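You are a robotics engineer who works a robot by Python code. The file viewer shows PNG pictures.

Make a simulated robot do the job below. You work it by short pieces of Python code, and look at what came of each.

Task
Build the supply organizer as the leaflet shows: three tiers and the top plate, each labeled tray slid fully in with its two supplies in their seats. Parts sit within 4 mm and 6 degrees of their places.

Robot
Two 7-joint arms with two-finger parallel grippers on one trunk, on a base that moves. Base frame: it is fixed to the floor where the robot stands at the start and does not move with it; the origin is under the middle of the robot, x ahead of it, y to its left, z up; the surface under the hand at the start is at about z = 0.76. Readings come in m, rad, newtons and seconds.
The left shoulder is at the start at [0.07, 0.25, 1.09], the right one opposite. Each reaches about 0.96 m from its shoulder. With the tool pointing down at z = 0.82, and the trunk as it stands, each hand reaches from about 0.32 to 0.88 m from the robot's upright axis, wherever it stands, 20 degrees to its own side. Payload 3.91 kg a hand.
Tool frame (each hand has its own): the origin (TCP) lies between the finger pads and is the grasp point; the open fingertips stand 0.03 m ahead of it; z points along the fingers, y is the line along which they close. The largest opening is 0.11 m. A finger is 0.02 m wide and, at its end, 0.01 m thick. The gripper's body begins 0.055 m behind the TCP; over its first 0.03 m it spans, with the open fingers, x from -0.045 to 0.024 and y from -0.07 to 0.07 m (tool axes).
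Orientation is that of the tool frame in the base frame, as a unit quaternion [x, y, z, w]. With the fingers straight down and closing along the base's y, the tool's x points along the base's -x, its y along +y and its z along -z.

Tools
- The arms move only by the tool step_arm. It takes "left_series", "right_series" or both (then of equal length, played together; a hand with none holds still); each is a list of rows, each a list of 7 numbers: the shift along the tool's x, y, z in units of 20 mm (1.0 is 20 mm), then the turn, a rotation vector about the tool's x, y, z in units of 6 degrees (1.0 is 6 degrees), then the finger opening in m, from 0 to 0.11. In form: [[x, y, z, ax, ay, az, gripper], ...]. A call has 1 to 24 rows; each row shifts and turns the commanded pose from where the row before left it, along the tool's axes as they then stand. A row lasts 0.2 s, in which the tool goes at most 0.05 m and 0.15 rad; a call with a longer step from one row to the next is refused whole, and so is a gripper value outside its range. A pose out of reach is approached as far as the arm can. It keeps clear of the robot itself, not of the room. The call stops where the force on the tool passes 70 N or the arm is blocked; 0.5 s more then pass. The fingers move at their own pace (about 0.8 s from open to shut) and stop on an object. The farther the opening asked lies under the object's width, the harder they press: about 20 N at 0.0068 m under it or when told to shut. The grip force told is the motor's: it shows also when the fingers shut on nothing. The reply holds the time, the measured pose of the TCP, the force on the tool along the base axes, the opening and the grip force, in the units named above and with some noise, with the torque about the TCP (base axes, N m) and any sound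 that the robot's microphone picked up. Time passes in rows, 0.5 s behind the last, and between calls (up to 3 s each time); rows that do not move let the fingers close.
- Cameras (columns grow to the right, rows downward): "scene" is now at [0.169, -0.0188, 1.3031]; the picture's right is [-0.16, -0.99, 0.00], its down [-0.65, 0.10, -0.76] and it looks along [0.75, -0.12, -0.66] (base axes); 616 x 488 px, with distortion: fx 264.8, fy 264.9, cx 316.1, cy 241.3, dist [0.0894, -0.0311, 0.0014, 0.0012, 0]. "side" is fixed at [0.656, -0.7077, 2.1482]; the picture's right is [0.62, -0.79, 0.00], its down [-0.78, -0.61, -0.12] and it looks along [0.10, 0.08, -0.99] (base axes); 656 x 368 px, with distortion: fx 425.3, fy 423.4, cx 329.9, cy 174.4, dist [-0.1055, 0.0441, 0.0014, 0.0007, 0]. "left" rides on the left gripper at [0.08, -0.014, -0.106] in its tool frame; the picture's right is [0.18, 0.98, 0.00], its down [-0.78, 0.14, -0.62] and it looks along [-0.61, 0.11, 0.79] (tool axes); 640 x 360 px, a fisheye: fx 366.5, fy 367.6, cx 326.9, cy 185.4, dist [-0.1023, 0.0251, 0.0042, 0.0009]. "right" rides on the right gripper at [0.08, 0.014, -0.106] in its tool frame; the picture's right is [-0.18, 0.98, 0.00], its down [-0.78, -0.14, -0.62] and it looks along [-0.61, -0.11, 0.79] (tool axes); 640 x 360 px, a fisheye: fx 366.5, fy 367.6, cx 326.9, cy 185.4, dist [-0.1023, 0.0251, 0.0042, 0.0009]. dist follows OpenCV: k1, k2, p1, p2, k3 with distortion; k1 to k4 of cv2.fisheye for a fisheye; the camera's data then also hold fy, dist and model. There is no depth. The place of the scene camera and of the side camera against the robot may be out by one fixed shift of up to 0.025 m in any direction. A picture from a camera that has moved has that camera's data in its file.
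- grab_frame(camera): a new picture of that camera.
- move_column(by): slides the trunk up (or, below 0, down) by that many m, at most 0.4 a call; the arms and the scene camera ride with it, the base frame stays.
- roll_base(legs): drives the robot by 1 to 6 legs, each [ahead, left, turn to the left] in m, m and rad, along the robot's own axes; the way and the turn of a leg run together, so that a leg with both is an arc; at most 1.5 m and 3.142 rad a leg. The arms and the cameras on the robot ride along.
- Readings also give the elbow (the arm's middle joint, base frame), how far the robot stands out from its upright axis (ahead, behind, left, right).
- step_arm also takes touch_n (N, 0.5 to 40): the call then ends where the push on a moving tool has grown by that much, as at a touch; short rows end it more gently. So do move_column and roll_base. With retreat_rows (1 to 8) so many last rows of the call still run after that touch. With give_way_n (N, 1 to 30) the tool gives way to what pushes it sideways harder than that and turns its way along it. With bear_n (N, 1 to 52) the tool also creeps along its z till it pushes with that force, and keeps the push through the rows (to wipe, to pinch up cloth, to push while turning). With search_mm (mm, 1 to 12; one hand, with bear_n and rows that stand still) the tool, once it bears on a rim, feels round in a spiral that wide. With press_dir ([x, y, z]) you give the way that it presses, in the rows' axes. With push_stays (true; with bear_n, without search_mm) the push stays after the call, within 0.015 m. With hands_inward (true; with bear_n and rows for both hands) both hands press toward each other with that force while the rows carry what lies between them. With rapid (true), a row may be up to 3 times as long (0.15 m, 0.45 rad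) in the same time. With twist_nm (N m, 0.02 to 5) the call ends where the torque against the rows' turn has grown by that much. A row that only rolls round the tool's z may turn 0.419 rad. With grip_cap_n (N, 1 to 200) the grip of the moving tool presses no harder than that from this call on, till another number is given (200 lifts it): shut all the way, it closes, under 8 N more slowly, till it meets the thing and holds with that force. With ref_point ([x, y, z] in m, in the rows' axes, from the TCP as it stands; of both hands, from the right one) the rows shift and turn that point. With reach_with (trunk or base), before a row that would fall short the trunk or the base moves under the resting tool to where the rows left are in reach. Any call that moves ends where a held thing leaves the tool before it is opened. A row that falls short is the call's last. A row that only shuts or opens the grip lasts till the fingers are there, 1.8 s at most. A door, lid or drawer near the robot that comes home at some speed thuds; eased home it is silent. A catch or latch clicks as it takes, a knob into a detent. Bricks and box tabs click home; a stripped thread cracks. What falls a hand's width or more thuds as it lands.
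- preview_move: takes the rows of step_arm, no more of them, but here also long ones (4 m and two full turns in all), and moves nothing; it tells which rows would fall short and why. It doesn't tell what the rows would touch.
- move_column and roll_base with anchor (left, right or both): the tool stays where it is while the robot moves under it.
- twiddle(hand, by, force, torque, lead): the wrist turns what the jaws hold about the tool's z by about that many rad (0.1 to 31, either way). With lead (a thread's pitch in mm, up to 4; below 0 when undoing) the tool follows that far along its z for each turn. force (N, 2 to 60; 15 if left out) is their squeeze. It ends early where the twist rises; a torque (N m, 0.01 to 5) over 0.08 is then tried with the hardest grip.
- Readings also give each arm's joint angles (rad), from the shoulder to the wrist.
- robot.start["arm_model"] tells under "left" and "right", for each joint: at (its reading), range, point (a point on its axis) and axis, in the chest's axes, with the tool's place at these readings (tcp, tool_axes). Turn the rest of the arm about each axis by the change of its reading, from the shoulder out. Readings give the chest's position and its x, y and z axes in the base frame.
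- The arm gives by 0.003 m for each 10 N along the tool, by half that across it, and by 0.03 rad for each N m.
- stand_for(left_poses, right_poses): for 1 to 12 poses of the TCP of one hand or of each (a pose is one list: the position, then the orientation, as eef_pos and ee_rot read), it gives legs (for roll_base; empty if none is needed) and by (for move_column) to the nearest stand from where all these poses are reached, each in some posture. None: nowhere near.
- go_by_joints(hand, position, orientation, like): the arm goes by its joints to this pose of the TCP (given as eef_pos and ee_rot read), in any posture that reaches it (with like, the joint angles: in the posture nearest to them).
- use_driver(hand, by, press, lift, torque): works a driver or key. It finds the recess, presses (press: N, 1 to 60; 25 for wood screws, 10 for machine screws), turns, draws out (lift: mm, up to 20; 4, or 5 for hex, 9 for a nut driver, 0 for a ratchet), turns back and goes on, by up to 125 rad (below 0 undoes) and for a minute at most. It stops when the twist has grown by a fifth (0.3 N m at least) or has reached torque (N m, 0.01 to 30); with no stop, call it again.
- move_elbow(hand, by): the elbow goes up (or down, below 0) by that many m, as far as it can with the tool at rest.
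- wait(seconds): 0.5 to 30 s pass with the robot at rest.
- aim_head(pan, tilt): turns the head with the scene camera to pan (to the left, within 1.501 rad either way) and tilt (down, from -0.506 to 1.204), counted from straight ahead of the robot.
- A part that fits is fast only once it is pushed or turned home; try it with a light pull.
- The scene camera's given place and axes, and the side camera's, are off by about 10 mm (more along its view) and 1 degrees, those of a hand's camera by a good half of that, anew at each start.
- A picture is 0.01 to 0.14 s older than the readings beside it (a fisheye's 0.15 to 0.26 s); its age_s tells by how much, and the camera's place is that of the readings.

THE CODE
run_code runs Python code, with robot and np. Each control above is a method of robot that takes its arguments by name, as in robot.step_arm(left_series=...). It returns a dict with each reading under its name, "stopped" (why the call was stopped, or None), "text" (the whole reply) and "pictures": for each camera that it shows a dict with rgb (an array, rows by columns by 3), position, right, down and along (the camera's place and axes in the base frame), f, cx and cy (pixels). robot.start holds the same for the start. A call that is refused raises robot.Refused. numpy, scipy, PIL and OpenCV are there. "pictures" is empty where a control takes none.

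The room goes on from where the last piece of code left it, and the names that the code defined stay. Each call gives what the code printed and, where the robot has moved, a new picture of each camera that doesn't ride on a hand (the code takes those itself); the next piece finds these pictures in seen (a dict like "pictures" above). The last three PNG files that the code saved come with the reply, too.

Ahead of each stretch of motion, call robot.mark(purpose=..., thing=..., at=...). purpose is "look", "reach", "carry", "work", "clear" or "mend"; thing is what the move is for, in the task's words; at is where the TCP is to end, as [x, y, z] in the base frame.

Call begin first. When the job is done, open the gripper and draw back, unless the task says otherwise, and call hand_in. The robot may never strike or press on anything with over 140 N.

Request:
begin()

```text
The code runs in /workdir/runs/start0.
time: 0.0
left_eef_pos: [0.6292, 0.1769, 0.9666]
left_ee_rot: [0.0, 1.0, 0.0, 0.0]
left_ft_force: [-0.1, 0.2, -0.4]
left_torque: [0.0, -0.04, 0.0]
left_width: 0.11
left_grasp_force: 0.1
left_joint angles: [1.295, 0.532, -0.979, 1.607, 1.323, -2.012, 0.948]
left_elbow: [0.4111, 0.4381, 1.0031]
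right_eef_pos: [0.5471, -0.3055, 1.0736]
right_ee_rot: [0.0, 1.0, 0.0, -0.001]
right_ft_force: [0.4, -0.5, 0.4]
right_torque: [0.0, 0.01, 0.01]
right_width: 0.1098
right_grasp_force: 0.1
right_joint angles: [1.6, 0.927, -1.133, 1.815, -1.435, 2.011, -2.218]
right_elbow: [0.3249, -0.5593, 1.1023]
trunk travel left (down, up): [-0.525, 0.415]
robot x, y, heading: [-0.0013, 0.001, 0.004]
stands out: [0.686, 0.29, 0.525, 0.643]
chest position: [0.0051, -0.0006, 1.089]
chest axes: [[1.0, 0.0, -0.0042], [0.0, 1.0, 0.0006], [0.0042, -0.0006, 1.0]]
head pan, tilt: [-0.157, 0.71]
at 0 s; pictures: scene, side
```

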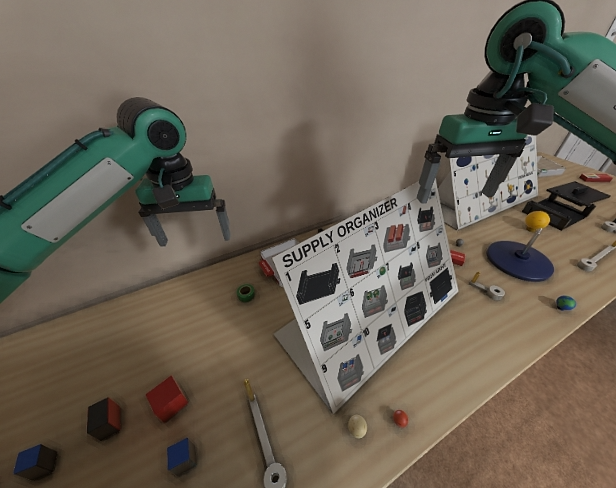

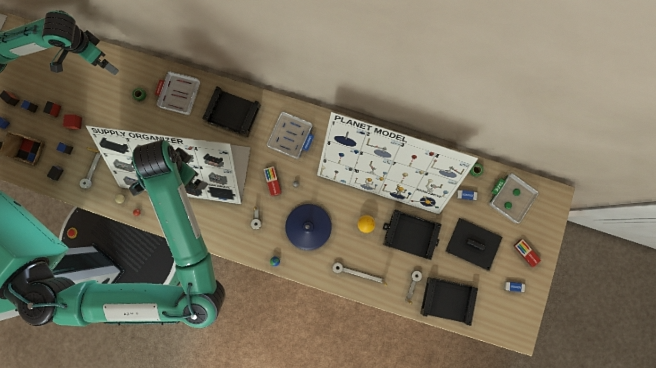

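```python
import cv2, json
from PIL import Image
print(robot.start.keys())
for k,v in robot.start['pictures'].items():
    print(k,{a:b for a,b in v.items() if a!='rgb'})
print(robot.start['arm_model'])
def save(name,rgb,scale=1,crop=None):
    im=np.asarray(rgb)
    if crop is not None:
        x0,y0,x1,y1=crop; im=im[y0:y1,x0:x1]
    if scale!=1: im=cv2.resize(im,None,fx=scale,fy=scale,interpolation=cv2.INTER_CUBIC)
    Image.fromarray(im).save(name)
P=robot.start['pictures']
save('a.png',P['scene']['rgb'],5,(260,170,470,420))
save('b.png',P['side']['rgb'],2.5)
r=robot.grab_frame(camera='right')
print(r.keys(), r['text'])
save('c.png',r['pictures']['right']['rgb'],2)
```

```text
dict_keys(['stopped', 'text', 'time', 'left_eef_pos', 'left_ee_rot', 'left_ft_force', 'left_torque', 'left_width', 'left_grasp_force', 'left_joint angles', 'left_elbow', 'right_eef_pos', 'right_ee_rot', 'right_ft_force', 'right_torque', 'right_width', 'right_grasp_force', 'right_joint angles', 'right_elbow', 'trunk travel left (down, up)', 'robot x, y, heading', 'stands out', 'chest position', 'chest axes', 'head pan, tilt', 'pictures', 'arm_model'])
scene {'position': array([ 0.169 , -0.0188,  1.3031]), 'right': array([-1.570e-01, -9.876e-01,  1.000e-04]), 'down': array([-0.6471,  0.1028, -0.7554]), 'along': array([ 0.7461, -0.1187, -0.6552]), 'f': 264.8, 'cx': 316.1, 'cy': 241.3, 'fy': 264.9, 'dist': array([ 0.0894, -0.0311,  0.0014,  0.0012,  0.    ]), 'model': 'radial', 'age_s': 0.025}
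right {'position': array([ 0.4683, -0.2924,  1.1802]), 'right': array([1.776e-01, 9.841e-01, 5.000e-04]), 'down': array([ 0.7768, -0.1405,  0.6139]), 'along': array([ 0.6042, -0.1086, -0.7894]), 'f': 366.5, 'cx': 326.9, 'cy': 185.4, 'fy': 367.6, 'dist': array([-0.1023,  0.0251,  0.0042,  0.0009]), 'model': 'fisheye', 'age_s': 0.175}
left {'position': array([0.5483, 0.1632, 1.0724]), 'right': array([-0.1784,  0.9839,  0.0012]), 'down': array([0.777 , 0.1401, 0.6137]), 'along': array([ 0.6037,  0.1104, -0.7896]), 'f': 366.5, 'cx': 326.9, 'cy': 185.4, 'fy': 367.6, 'dist': array([-0.1023,  0.0251,  0.0042,  0.0009]), 'model': 'fisheye', 'age_s': 0.214}
side {'position': array([ 0.656 , -0.7077,  2.1482]), 'right': array([ 0.6192, -0.7852,  0.    ]), 'down': array([-0.7791, -0.6144, -0.1244]), 'along': array([ 0.0977,  0.0771, -0.9922]), 'f': 425.3, 'cx': 329.9, 'cy': 174.4, 'fy': 423.4, 'dist': array([-0.1055,  0.0441,  0.0014,  0.0007,  0.    ]), 'model': 'radial', 'age_s': 0.044}
{'left': {'at': [1.29503, 0.5325, -0.98, 1.60815, 1.32331, -2.01324, 0.94789], 'range': [[-1.15192, 2.96706], [-0.40143, 2.56563], [-2.56563, 2.56563], [0.03491, 2.51327], [-2.86234, 2.86234], [-2.00713, 2.00713], [-3.00197, 3.00197]], 'point': [[0.0654, 0.175, 0.0005], [0.0654, 0.2506, 0.0005], [0.165, 0.3115, -0.0273], [0.4085, 0.4393, -0.0836], [0.4876, 0.3621, -0.0367], [0.6195, 0.1775, 0.072], [0.6199, 0.1775, 0.017]], 'axis': [[0.0, -1.0, 0.0006], [0.2683, 0.0005, 0.9633], [-0.8299, -0.5076, 0.2314], [0.0497, -0.4804, -0.8757], [-0.5243, 0.7337, -0.4322], [-0.812, -0.5836, -0.0057], [-0.0073, 0.0004, 1.0]], 'slides': [False, False, False, False, False, False, False], 'tcp': [0.6209, 0.1774, -0.118], 'tool_axes': [[-1.0, -0.0003, -0.0073], [-0.0003, 1.0, -0.0004], [0.0073, -0.0004, -1.0]]}, 'right':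 {'at': [1.59959, 0.92625, -1.1322, 1.81514, -1.43536, 2.01114, -2.21901], 'range': [[-1.15192, 2.96706], [-0.40143, 2.56563], [-2.56563, 2.56563], [0.03491, 2.51327], [-2.86234, 2.86234], [-2.00713, 2.00713], [-3.00197, 3.00197]], 'point': [[0.0654, -0.1738, 0.0007], [0.0654, -0.2494, 0.0007], [0.1375, -0.3453, 0.0032], [0.3198, -0.5583, 0.0178], [0.3992, -0.4857, 0.0713], [0.5358, -0.3042, 0.1794], [0.5362, -0.3042, 0.1244]], 'axis': [[0.0, -1.0, 0.0006], [0.033, -0.0006, -0.9995], [0.6005, -0.7994, 0.0203], [-0.3692, -0.2547, 0.8938], [0.5429, 0.7214, 0.4298], [-0.7972, 0.6037, -0.0063], [0.0074, -0.0006, -1.0]], 'slides': [False, False, False, False, False, False, False], 'tcp': [0.5372, -0.3043, -0.0106], 'tool_axes': [[-1.0, -0.0001, -0.0074], [-0.0001, 1.0, -0.0006], [0.0074, -0.0006, -1.0]]}}
dict_keys(['stopped', 'text', 'taken', 'pictures']) taken
at 0 s; pictures: a.png, b.png, c.png
```

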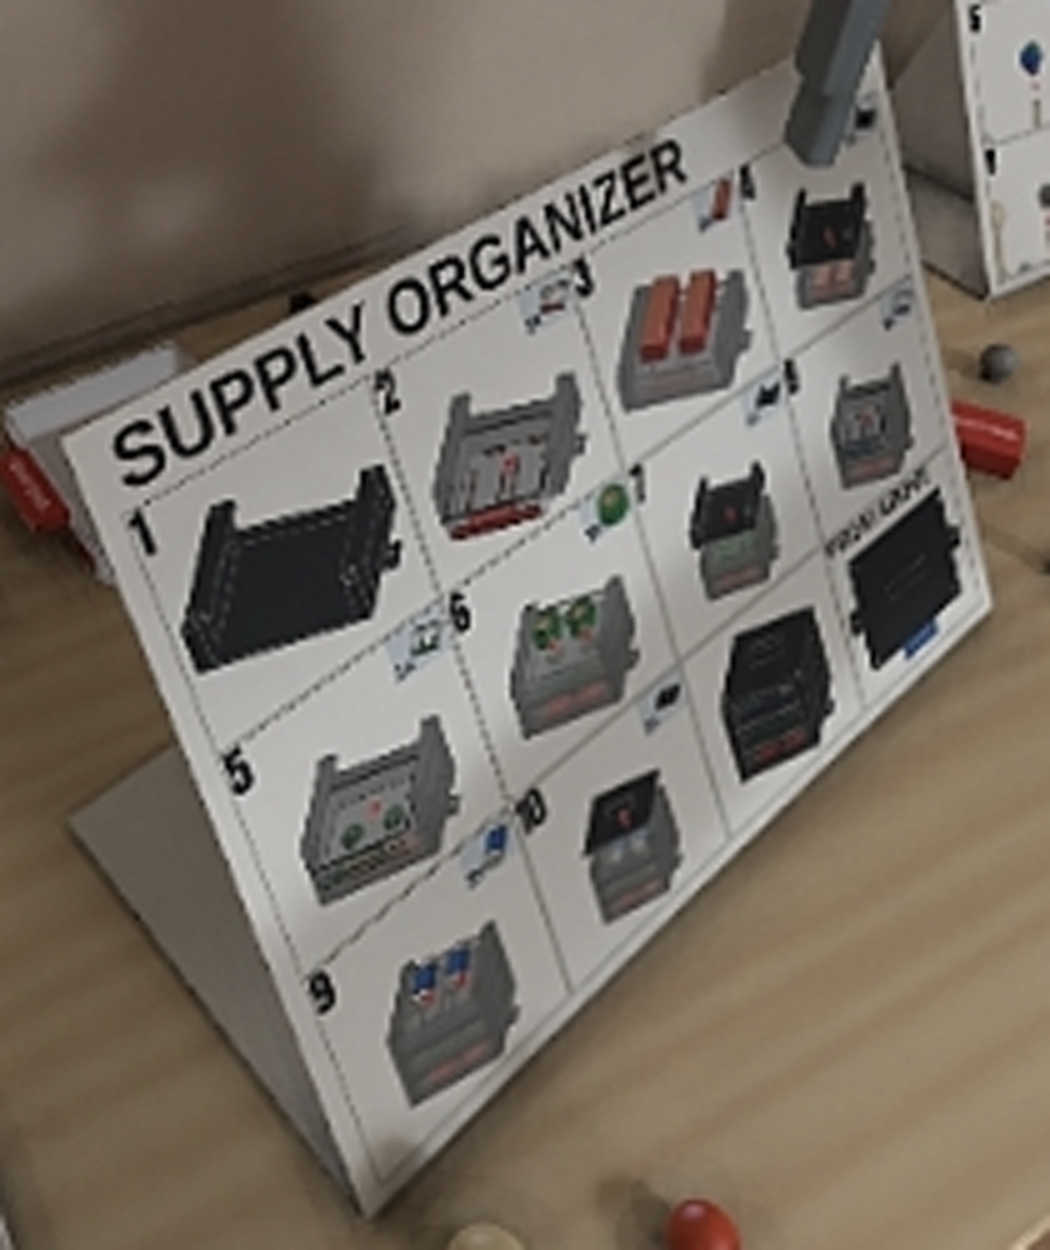

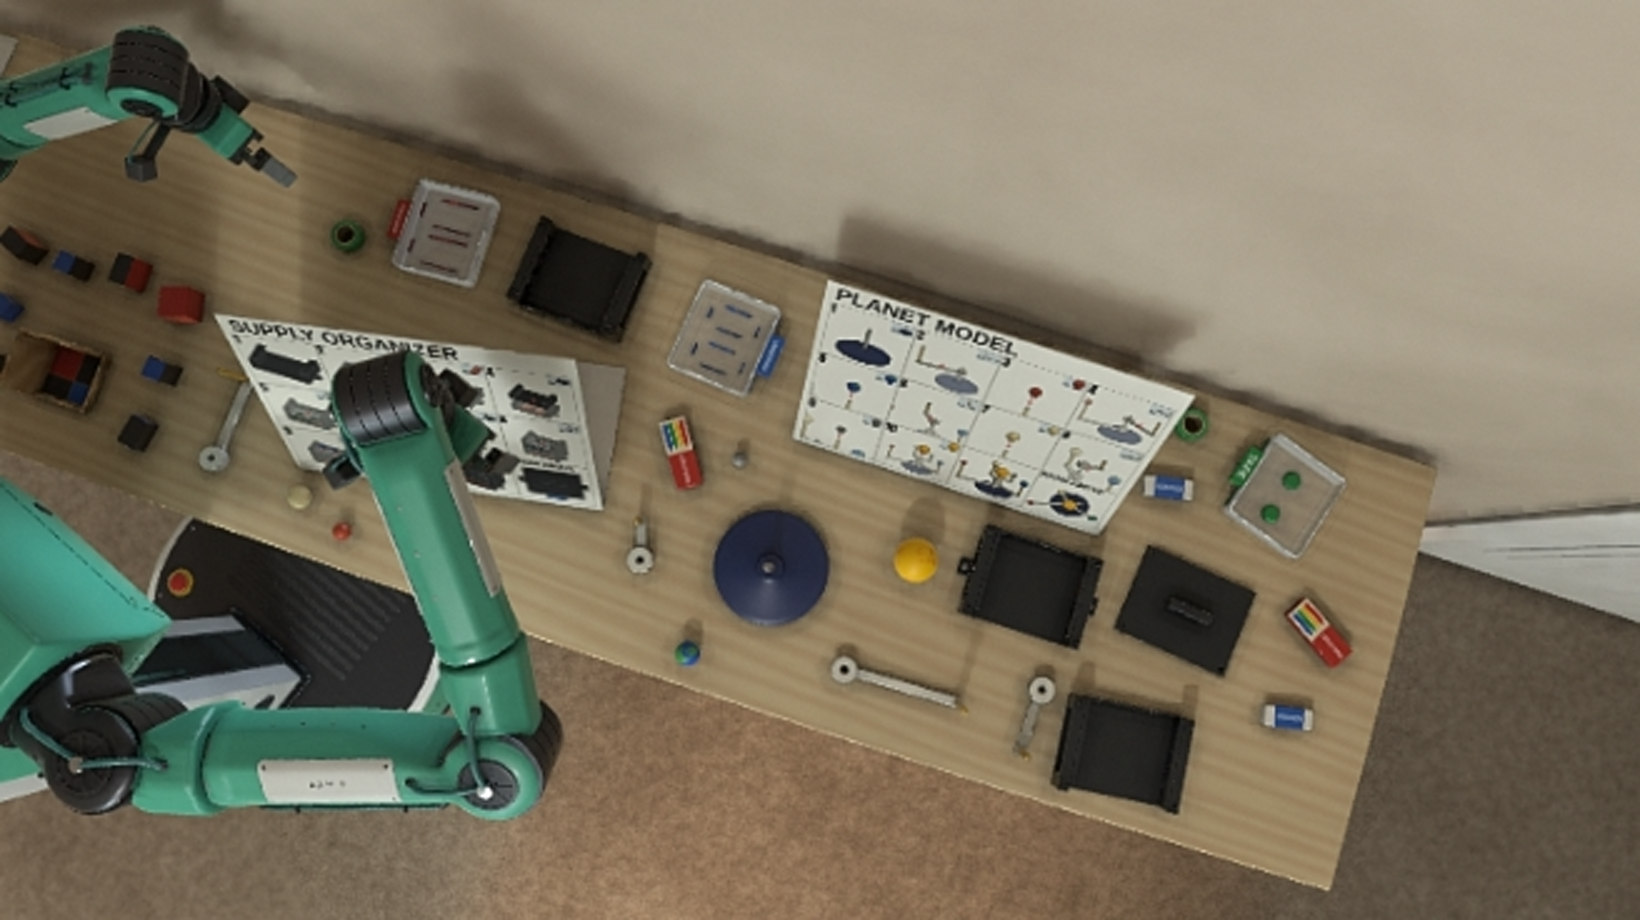

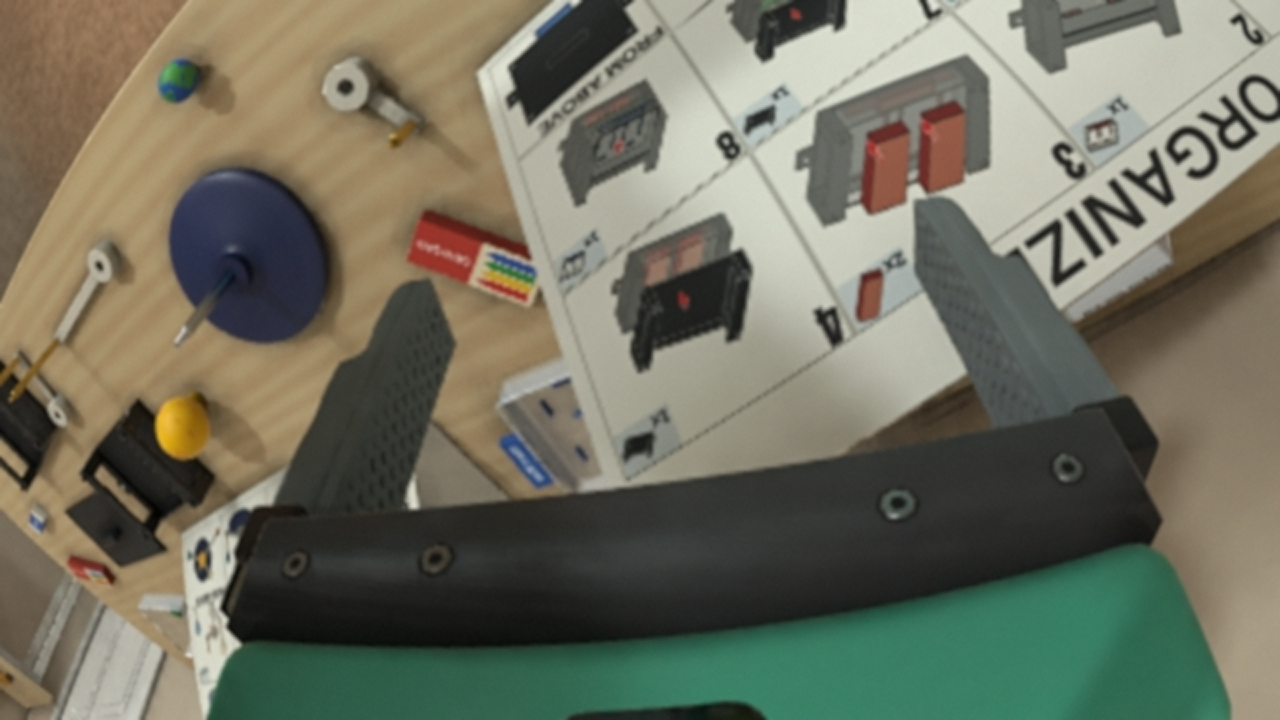

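```python
from scipy.spatial.transform import Rotation as Rot
np.set_printoptions(precision=4,suppress=True,linewidth=160)
def grab(cam,n=1):
    ps=[robot.grab_frame(camera=cam)['pictures'][cam] for _ in range(n)]
    p=dict(ps[-1]); 
    p['rgb']=np.clip(np.mean([q['rgb'].astype(np.float32) for q in ps],0)+0.5,0,255).astype(np.uint8)
    return p
def Kmat(p): return np.array([[p['f'],0,p['cx']],[0,p['fy'],p['cy']],[0,0,1.]])
def Rcam(p):
    M=np.stack([p['right'],p['down'],p['along']],1); U,S,Vt=np.linalg.svd(M); return U@Vt
def proj(p,X):
    X=np.atleast_2d(np.asarray(X,float)); Xc=(X-p['position'])@Rcam(p)
    d=np.asarray(p['dist'],float)
    if p['model']=='fisheye':
        r=np.hypot(Xc[:,0],Xc[:,1]); th=np.arctan2(r,Xc[:,2]); t2=th*th
        td=th*(1+d[0]*t2+d[1]*t2**2+d[2]*t2**3+d[3]*t2**4)
        s=td/np.maximum(r,1e-12)
        return np.stack([p['f']*Xc[:,0]*s+p['cx'],p['fy']*Xc[:,1]*s+p['cy']],1)
    x=Xc[:,0]/Xc[:,2]; y=Xc[:,1]/Xc[:,2]; r2=x*x+y*y
    k=1+d[0]*r2+d[1]*r2**2+d[4]*r2**3
    xd=x*k+2*d[2]*x*y+d[3]*(r2+2*x*x); yd=y*k+d[2]*(r2+2*y*y)+2*d[3]*x*y
    return np.stack([p['f']*xd+p['cx'],p['fy']*yd+p['cy']],1)
def rays(p,uv):
    uv=np.atleast_2d(np.asarray(uv,float)).reshape(-1,1,2)
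    d=np.asarray(p['dist'],float)
    if p['model']=='fisheye':
        x=(uv[:,0,0]-p['cx'])/p['f']; y=(uv[:,0,1]-p['cy'])/p['fy']; td=np.hypot(x,y); th=td.copy()
        for _ in range(20):
            t2=th*th
            th-= (th*(1+d[0]*t2+d[1]*t2**2+d[2]*t2**3+d[3]*t2**4)-td)/(1+3*d[0]*t2+5*d[1]*t2**2+7*d[2]*t2**3+9*d[3]*t2**4)
        s=np.sin(th)/np.maximum(td,1e-12); v=np.stack([x*s,y*s,np.cos(th)],1)
    else:
        n=cv2.undistortPointsIter(uv,Kmat(p),d,None,None,(cv2.TERM_CRITERIA_COUNT|cv2.TERM_CRITERIA_EPS,100,1e-10))[:,0]
        v=np.c_[n,np.ones(len(n))]; v/=np.linalg.norm(v,axis=1,keepdims=True)
    return v@Rcam(p).T
def onz(p,uv,z):
    v=rays(p,uv); t=(z-p['position'][2])/v[:,2]
    return p['position']+v*t[:,None]
def ortho(p,c,w,h,z,res,ang=0):
    # image up = direction ang (rad from +x); image right = ang-90deg
    u=np.array([np.sin(ang),-np.cos(ang),0]); v=-np.array([np.cos(ang),np.sin(ang),0])
    W=int(w/res);H=int(h/res)
    gx,gy=np.meshgrid((np.arange(W)-W/2)*res,(np.arange(H)-H/2)*res)
    X=np.array([c[0],c[1],z])+gx.reshape(-1,1)*u+gy.reshape(-1,1)*v
    m=proj(p,X).astype(np.float32).reshape(H,W,2)
    behind=((X-p['position'])@p['along']<0.01).reshape(H,W)
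    m[behind]=-10
    return cv2.remap(p['rgb'],m[...,0],m[...,1],cv2.INTER_CUBIC)
def gam(im,g=0.6): return (255*(im/255.)**g).astype(np.uint8)
S0=grab('side',8); C0=grab('scene',8); L0=grab('left',4); R0=grab('right',8)
save('a.png',gam(S0['rgb']),6,(370,150,570,340))
save('b.png',gam(S0['rgb']),6,(120,60,330,220))
save('c.png',L0['rgb'],2)
print(onz(S0,[[573,186],[532,355],[263,90],[212,254],[0,180]],0.76))
```

```text
[[ 1.2708 -1.2692  0.76  ]
 [ 0.7335 -1.478   0.76  ]
 [ 0.88   -0.2412  0.76  ]
 [ 0.3499 -0.4609  0.76  ]
 [ 0.0702  0.2868  0.76  ]]
at 0 s; pictures: a.png, b.png, c.png
```

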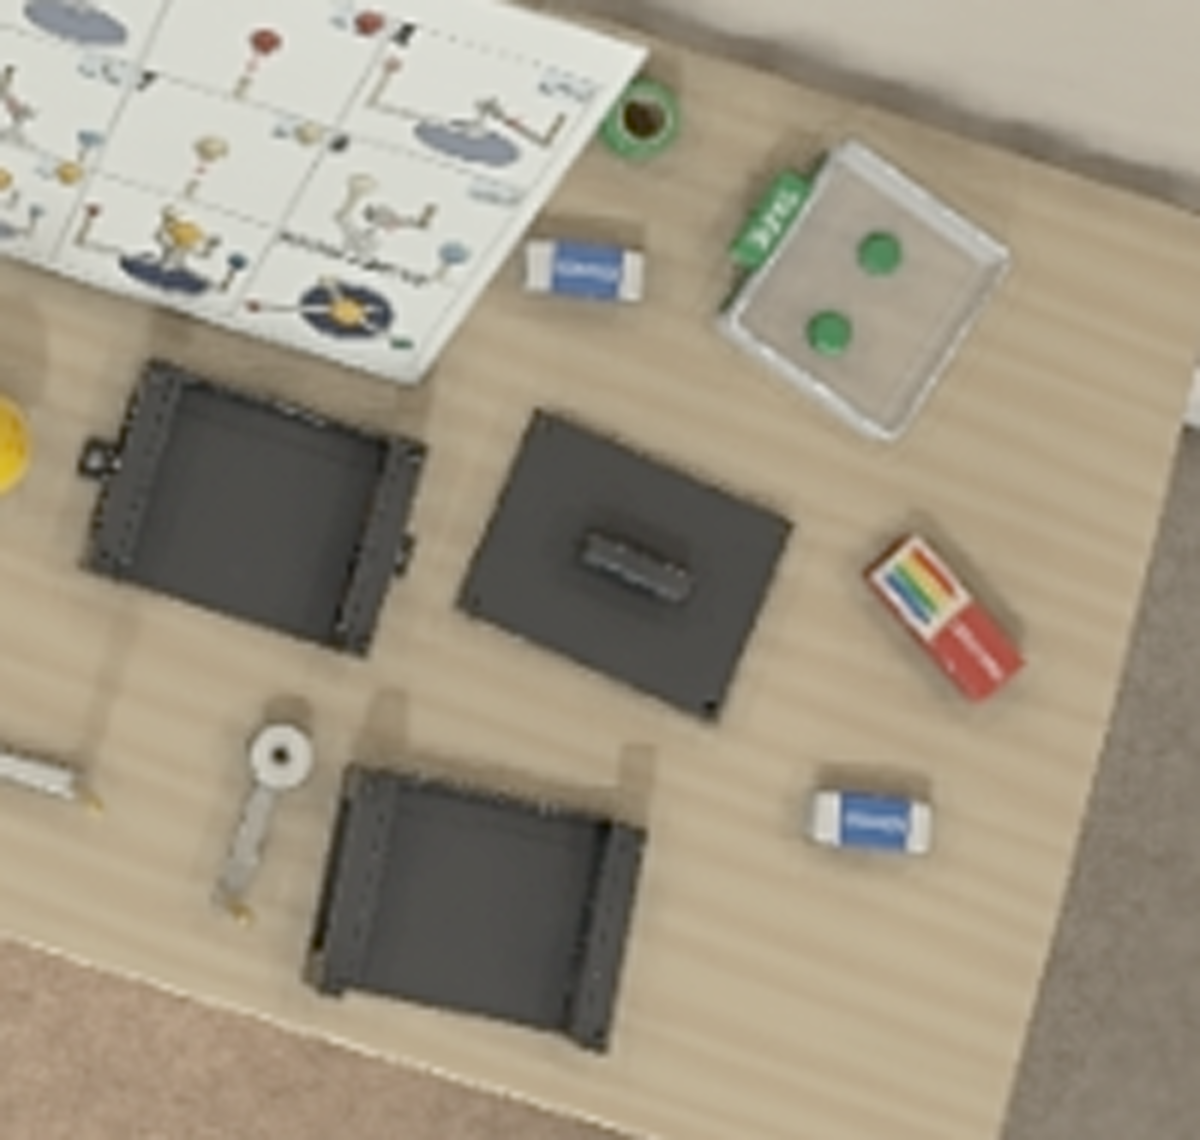

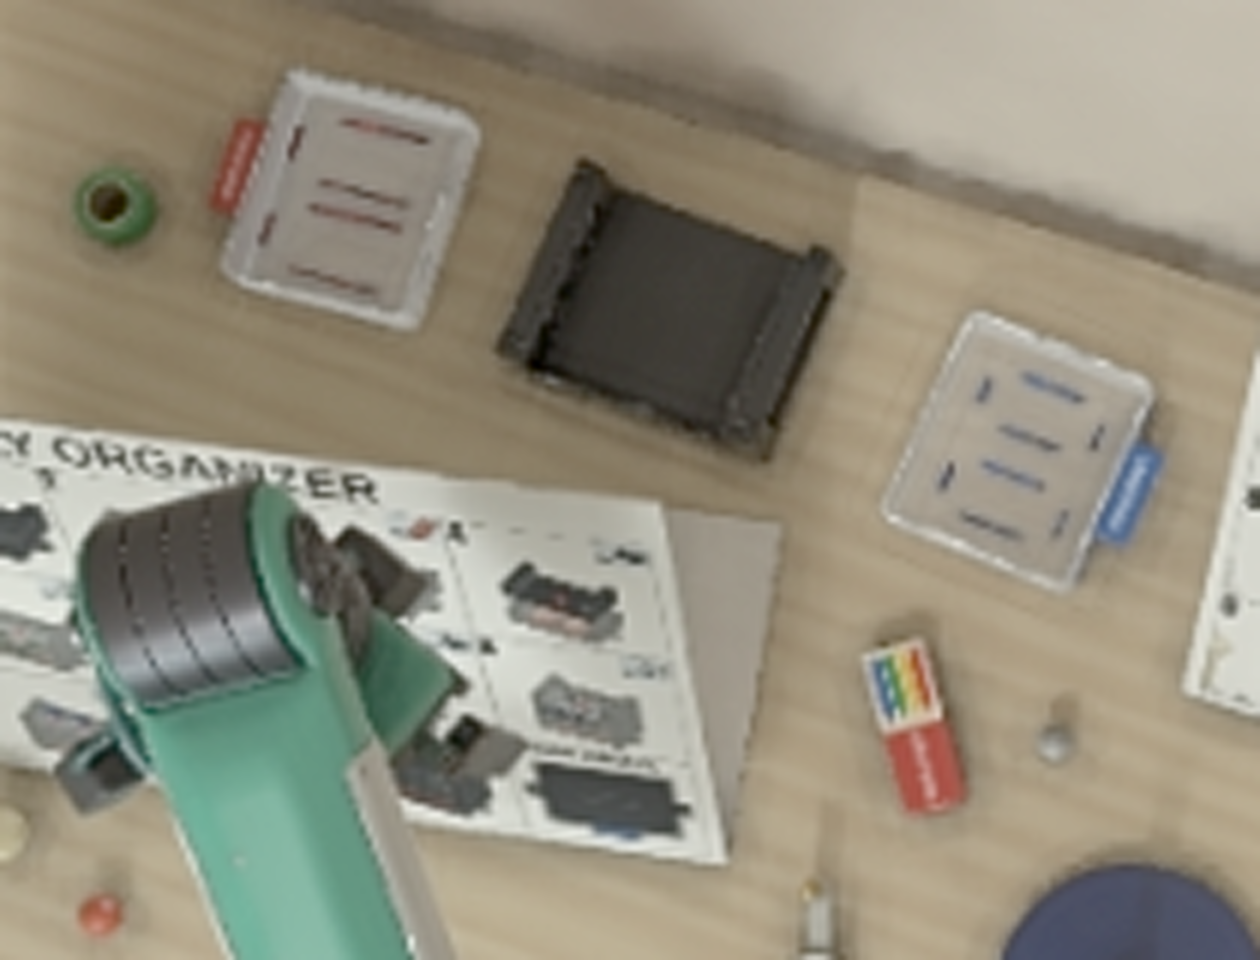

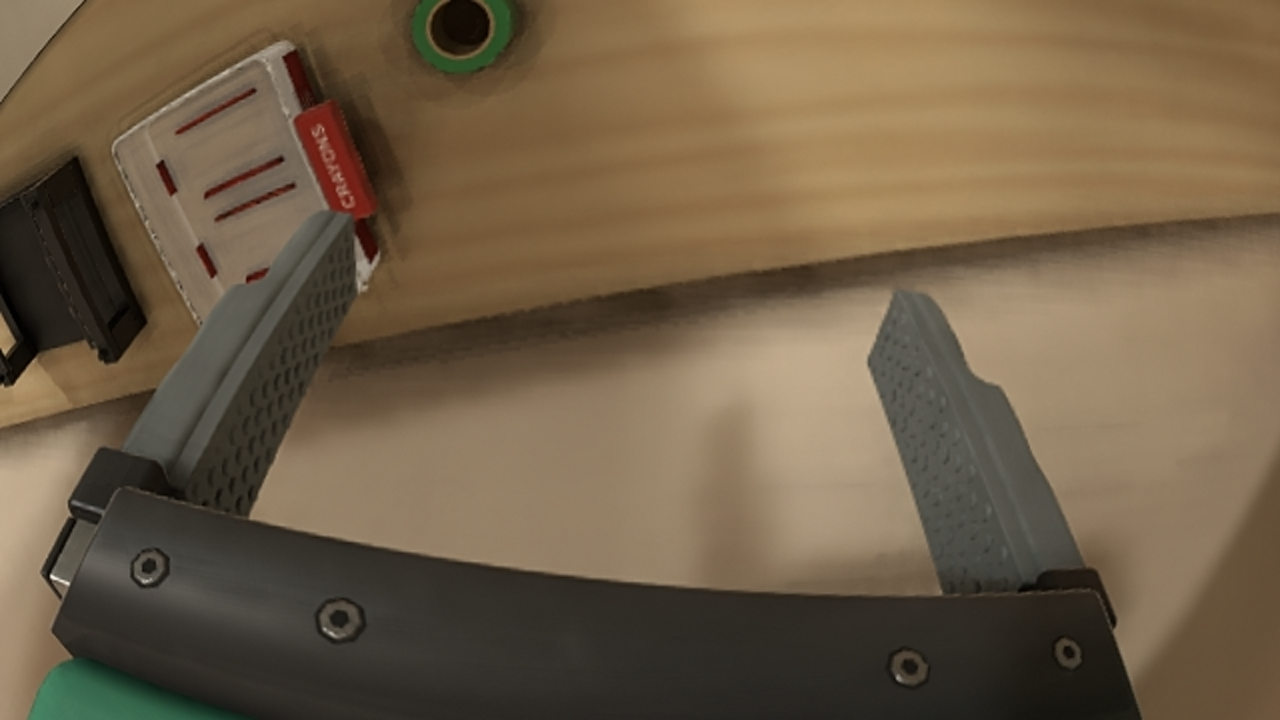

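```python
TA=np.radians(20.7)
ea=np.array([np.cos(TA),np.sin(TA),0]); eb=np.array([-np.sin(TA),np.cos(TA),0]); ez=np.array([0,0,1.])
def T2W(a,b,z=0.): return a*ea+b*eb+z*ez
def W2T(X): X=np.asarray(X); return np.stack([X@ea,X@eb,X[...,2]],-1)
def tmap(p,a0,b0,w,h,z,res,g=0.7,step=0.1):
    im=gam(ortho(p,T2W(a0,b0),w,h,z,res,TA),g).copy()
    H,W=im.shape[:2]
    if step:
        for b in np.arange(np.ceil((b0-w/2)/step),(b0+w/2)/step)*step:
            x=int(round(W/2-(b-b0)/res)); cv2.line(im,(x,0),(x,10),(255,0,0),1); cv2.putText(im,'%.2f'%b,(x-15,22),0,0.4,(255,0,0),1)
            for a in np.arange(np.ceil((a0-h/2)/step),(a0+h/2)/step)*step:
                y=int(round(H/2-(a-a0)/res)); cv2.drawMarker(im,(x,y),(255,0,255),cv2.MARKER_CROSS,7,1)
        for a in np.arange(np.ceil((a0-h/2)/step),(a0+h/2)/step)*step:
            y=int(round(H/2-(a-a0)/res)); cv2.putText(im,'%.2f'%a,(2,y+4),0,0.4,(255,0,0),1)
    return im
save('a.png',tmap(S0,0.4,-0.7,2.0,0.9,0.77,0.00115))
# leaflet
def rect(p,corners,W,H):
    v=rays(p,corners); Rm=Rcam(p); vc=v@Rm; n=vc[:,:2]/vc[:,2:]
    Hm=cv2.getPerspectiveTransform(np.float32([[0,0],[W,0],[W,H],[0,H]]),n.astype(np.float32))
    gx,gy=np.meshgrid(np.arange(W),np.arange(H)); q=np.stack([gx.ravel(),gy.ravel(),np.ones(W*H)],1)@Hm.T
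    q=q/q[:,2:]; m=proj(p,q@Rm.T+p['position']).astype(np.float32).reshape(H,W,2)
    return cv2.remap(p['rgb'],m[...,0],m[...,1],cv2.INTER_LANCZOS4)
cs=np.array([[62,433],[878,42],[992,605],[368,1218]])/5+[260,170]-0.4
save('b.png',gam(rect(C0,cs,1500,1050),0.7))
save('c.png',gam(np.ascontiguousarray(R0['rgb'][::-1,::-1]),0.7),4,(0,110,420,360))
```

```text
at 0 s; pictures: a.png, b.png, c.png
```

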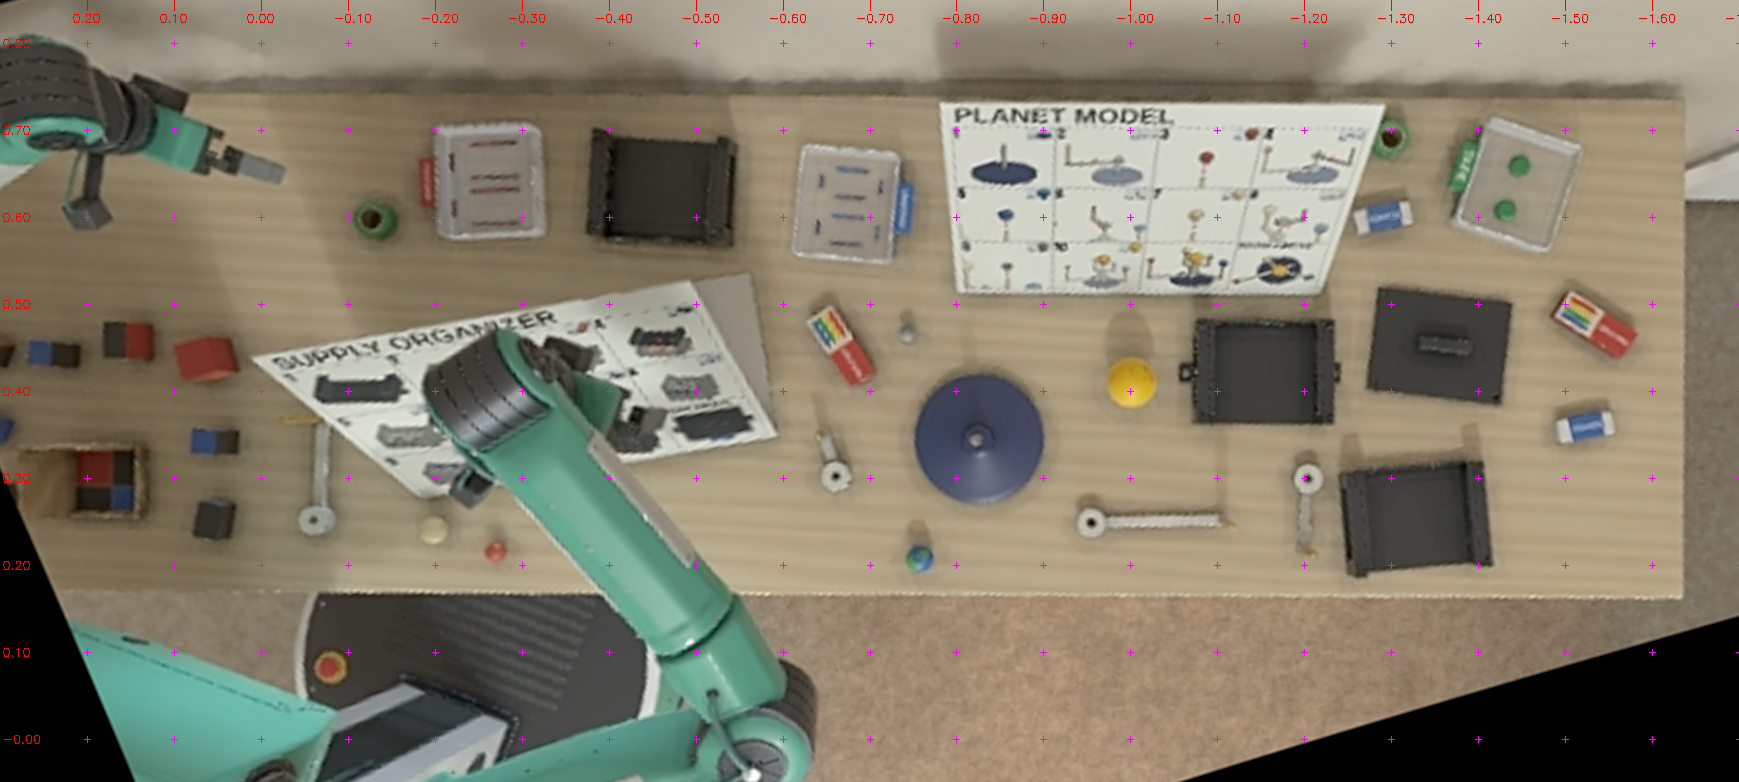

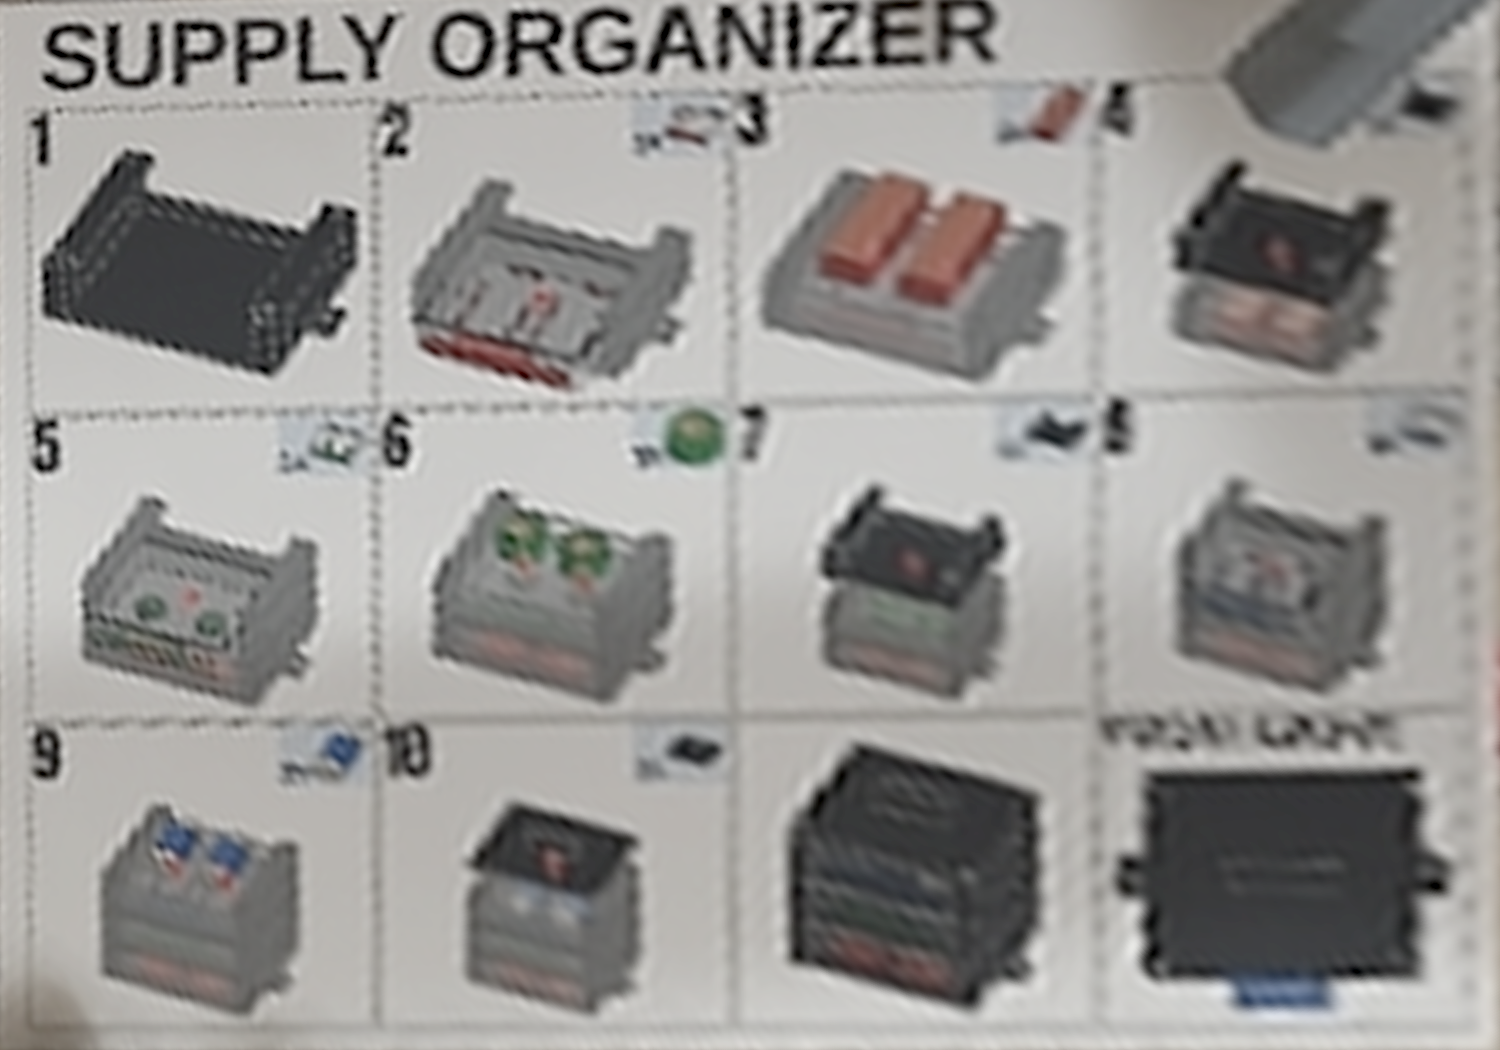

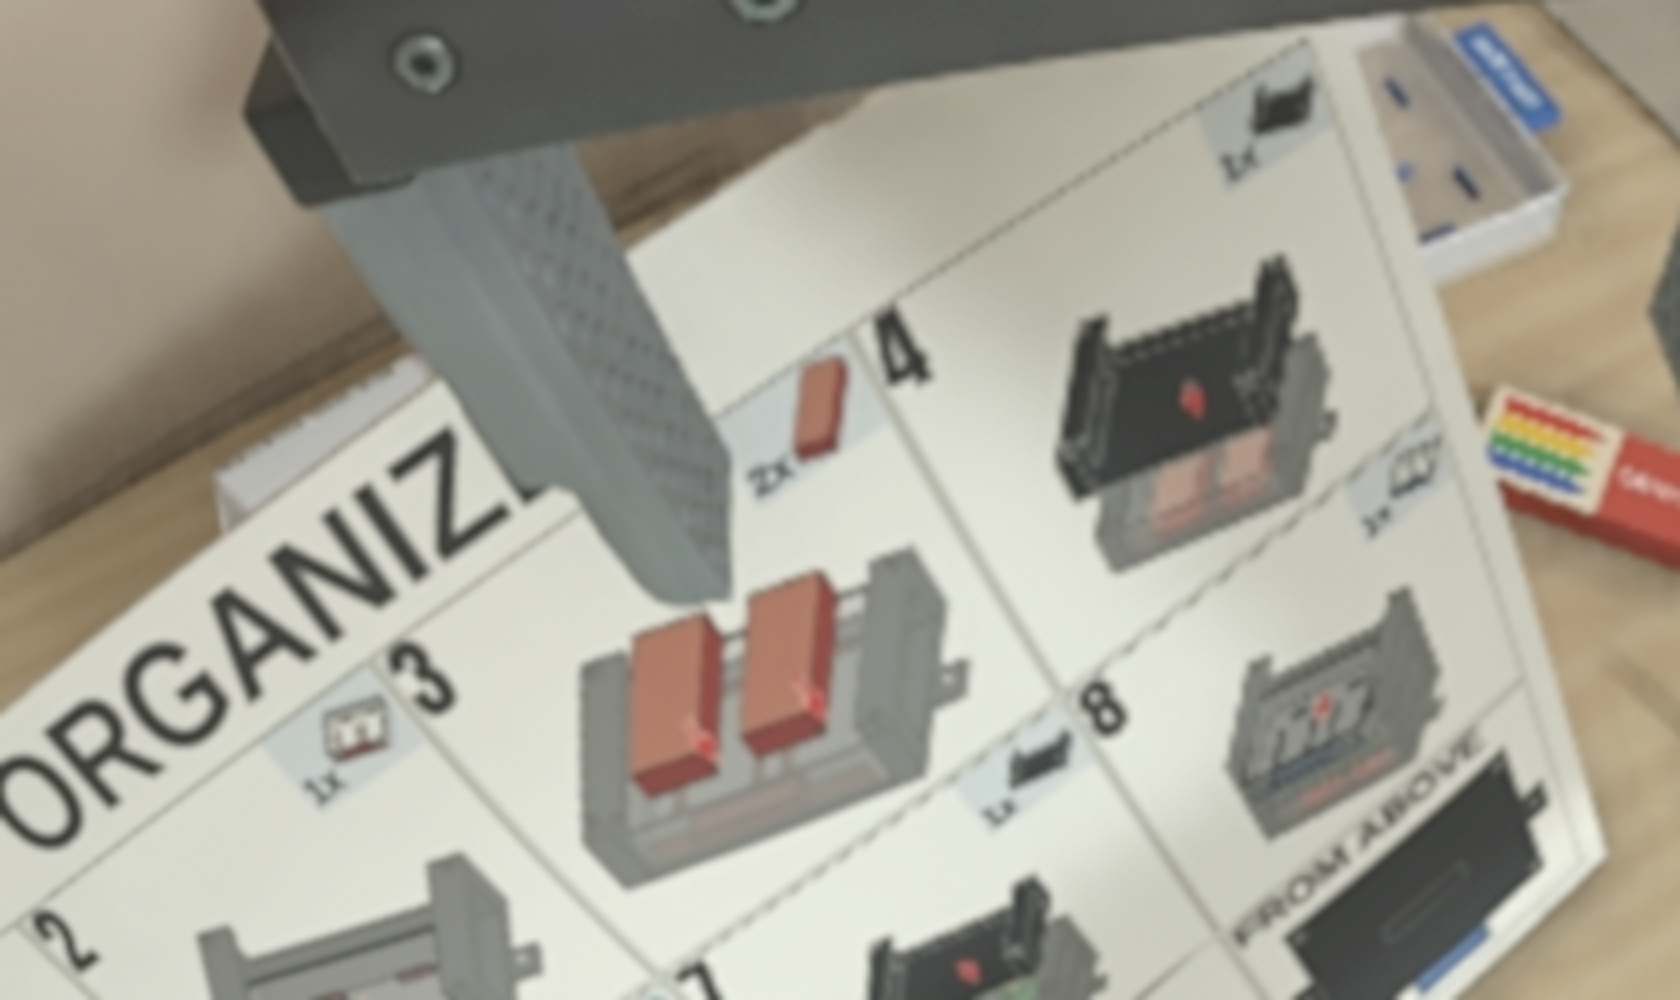

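```python
def tri(obs):
    A=np.zeros((3,3));b=np.zeros(3);L=[]
    for p,uv in obs:
        v=rays(p,[uv])[0]; M=np.eye(3)-np.outer(v,v); A+=M; b+=M@p['position']; L.append((M,p['position']))
    X=np.linalg.solve(A,b); return X,[np.linalg.norm(M@(X-o)) for M,o in L]
def s25(x,y): return ((x+.5)/2.5-.5,(y+.5)/2.5-.5)
for nm,c,s in [('TL',cs[0],s25(216,315)),('TR',cs[1],s25(574,360)),('BR',cs[2],s25(602,508)),('BL',cs[3],s25(300,468)),
   ('tape',(246.5,290),s25(346,234)),('redball',(401,418),s25(342,531)),('beige',(357,426),s25(299,497)),('earth',(566,302),s25(687,653)),('sun',(538,220),s25(916,560)),('planetBL',(459,229),s25(794,437)),('planetBR',(538,195),s25(1099,532))]:
    X,e=tri([(C0,c),(S0,s)]); print(nm,W2T(X),np.round(e,4))
X,e=tri([(L0,(230.5,13.5)),(C0,(246.5,290))]); print(W2T(X),e)
X,e=tri([(R0,(89.5,40)),(C0,(566,302))]); print('earth',W2T(X),e)
X,e=tri([(R0,(89.5,40)),(S0,s25(687,653))]); print('earth',W2T(X),e)
X,e=tri([(R0,(91,212.5)),(S0,s25(916,560))]); print('sun',W2T(X),e)
save('a.png',gam(L0['rgb'],0.55),6,(0,0,230,230))
save('b.png',gam(C0['rgb'],0.55),8,(496,150,616,290))
save('c.png',gam(R0['rgb'],0.55),8,(0,170,130,320))
print(robot.preview_move(left_series=[[0,0,-2,0,0,0,0.11]]))
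```

```text
TL [ 0.425  -0.1611  1.0309] [0.002 0.002]
TR [ 0.4925 -0.5678  1.0216] [0.0043 0.0043]
BR [ 0.35   -0.5932  0.7717] [0.0011 0.0011]
BL [ 0.2775 -0.184   0.7682] [0.0009 0.0009]
tape [ 0.5966 -0.1359  0.7847] [0.0005 0.0005]
redball [ 0.216  -0.2759  0.7809] [0.0011 0.0011]
beige [ 0.2411 -0.2049  0.7835] [0.0001 0.0001]
earth [ 0.2089 -0.7588  0.7866] [0.0004 0.0004]
sun [ 0.4081 -0.9994  0.8006] [0.001 0.001]
planetBL [ 0.5139 -0.8033  0.771 ] [0.0017 0.0017]
planetBR [ 0.5147 -1.2203  0.7653] [0.002 0.002]
[ 0.607  -0.1337  0.7711] [np.float64(0.0036270283495947408), np.float64(0.00362702834959472)]
earth [ 0.2181 -0.7592  0.7748] [np.float64(0.012980785266654412), np.float64(0.012980785266654412)]
earth [ 0.2158 -0.7579  0.7607] [np.float64(0.00945810025184287), np.float64(0.009458100251842854)]
sun [ 0.4205 -0.9987  0.7845] [np.float64(0.011014856115376205), np.float64(0.011014856115376226)]
{'stopped': None, 'text': 'every row is in reach', 'every row is in reach': '', 'pictures': {}}
at 0 s; pictures: scene, side, a.png, b.png, c.png
```

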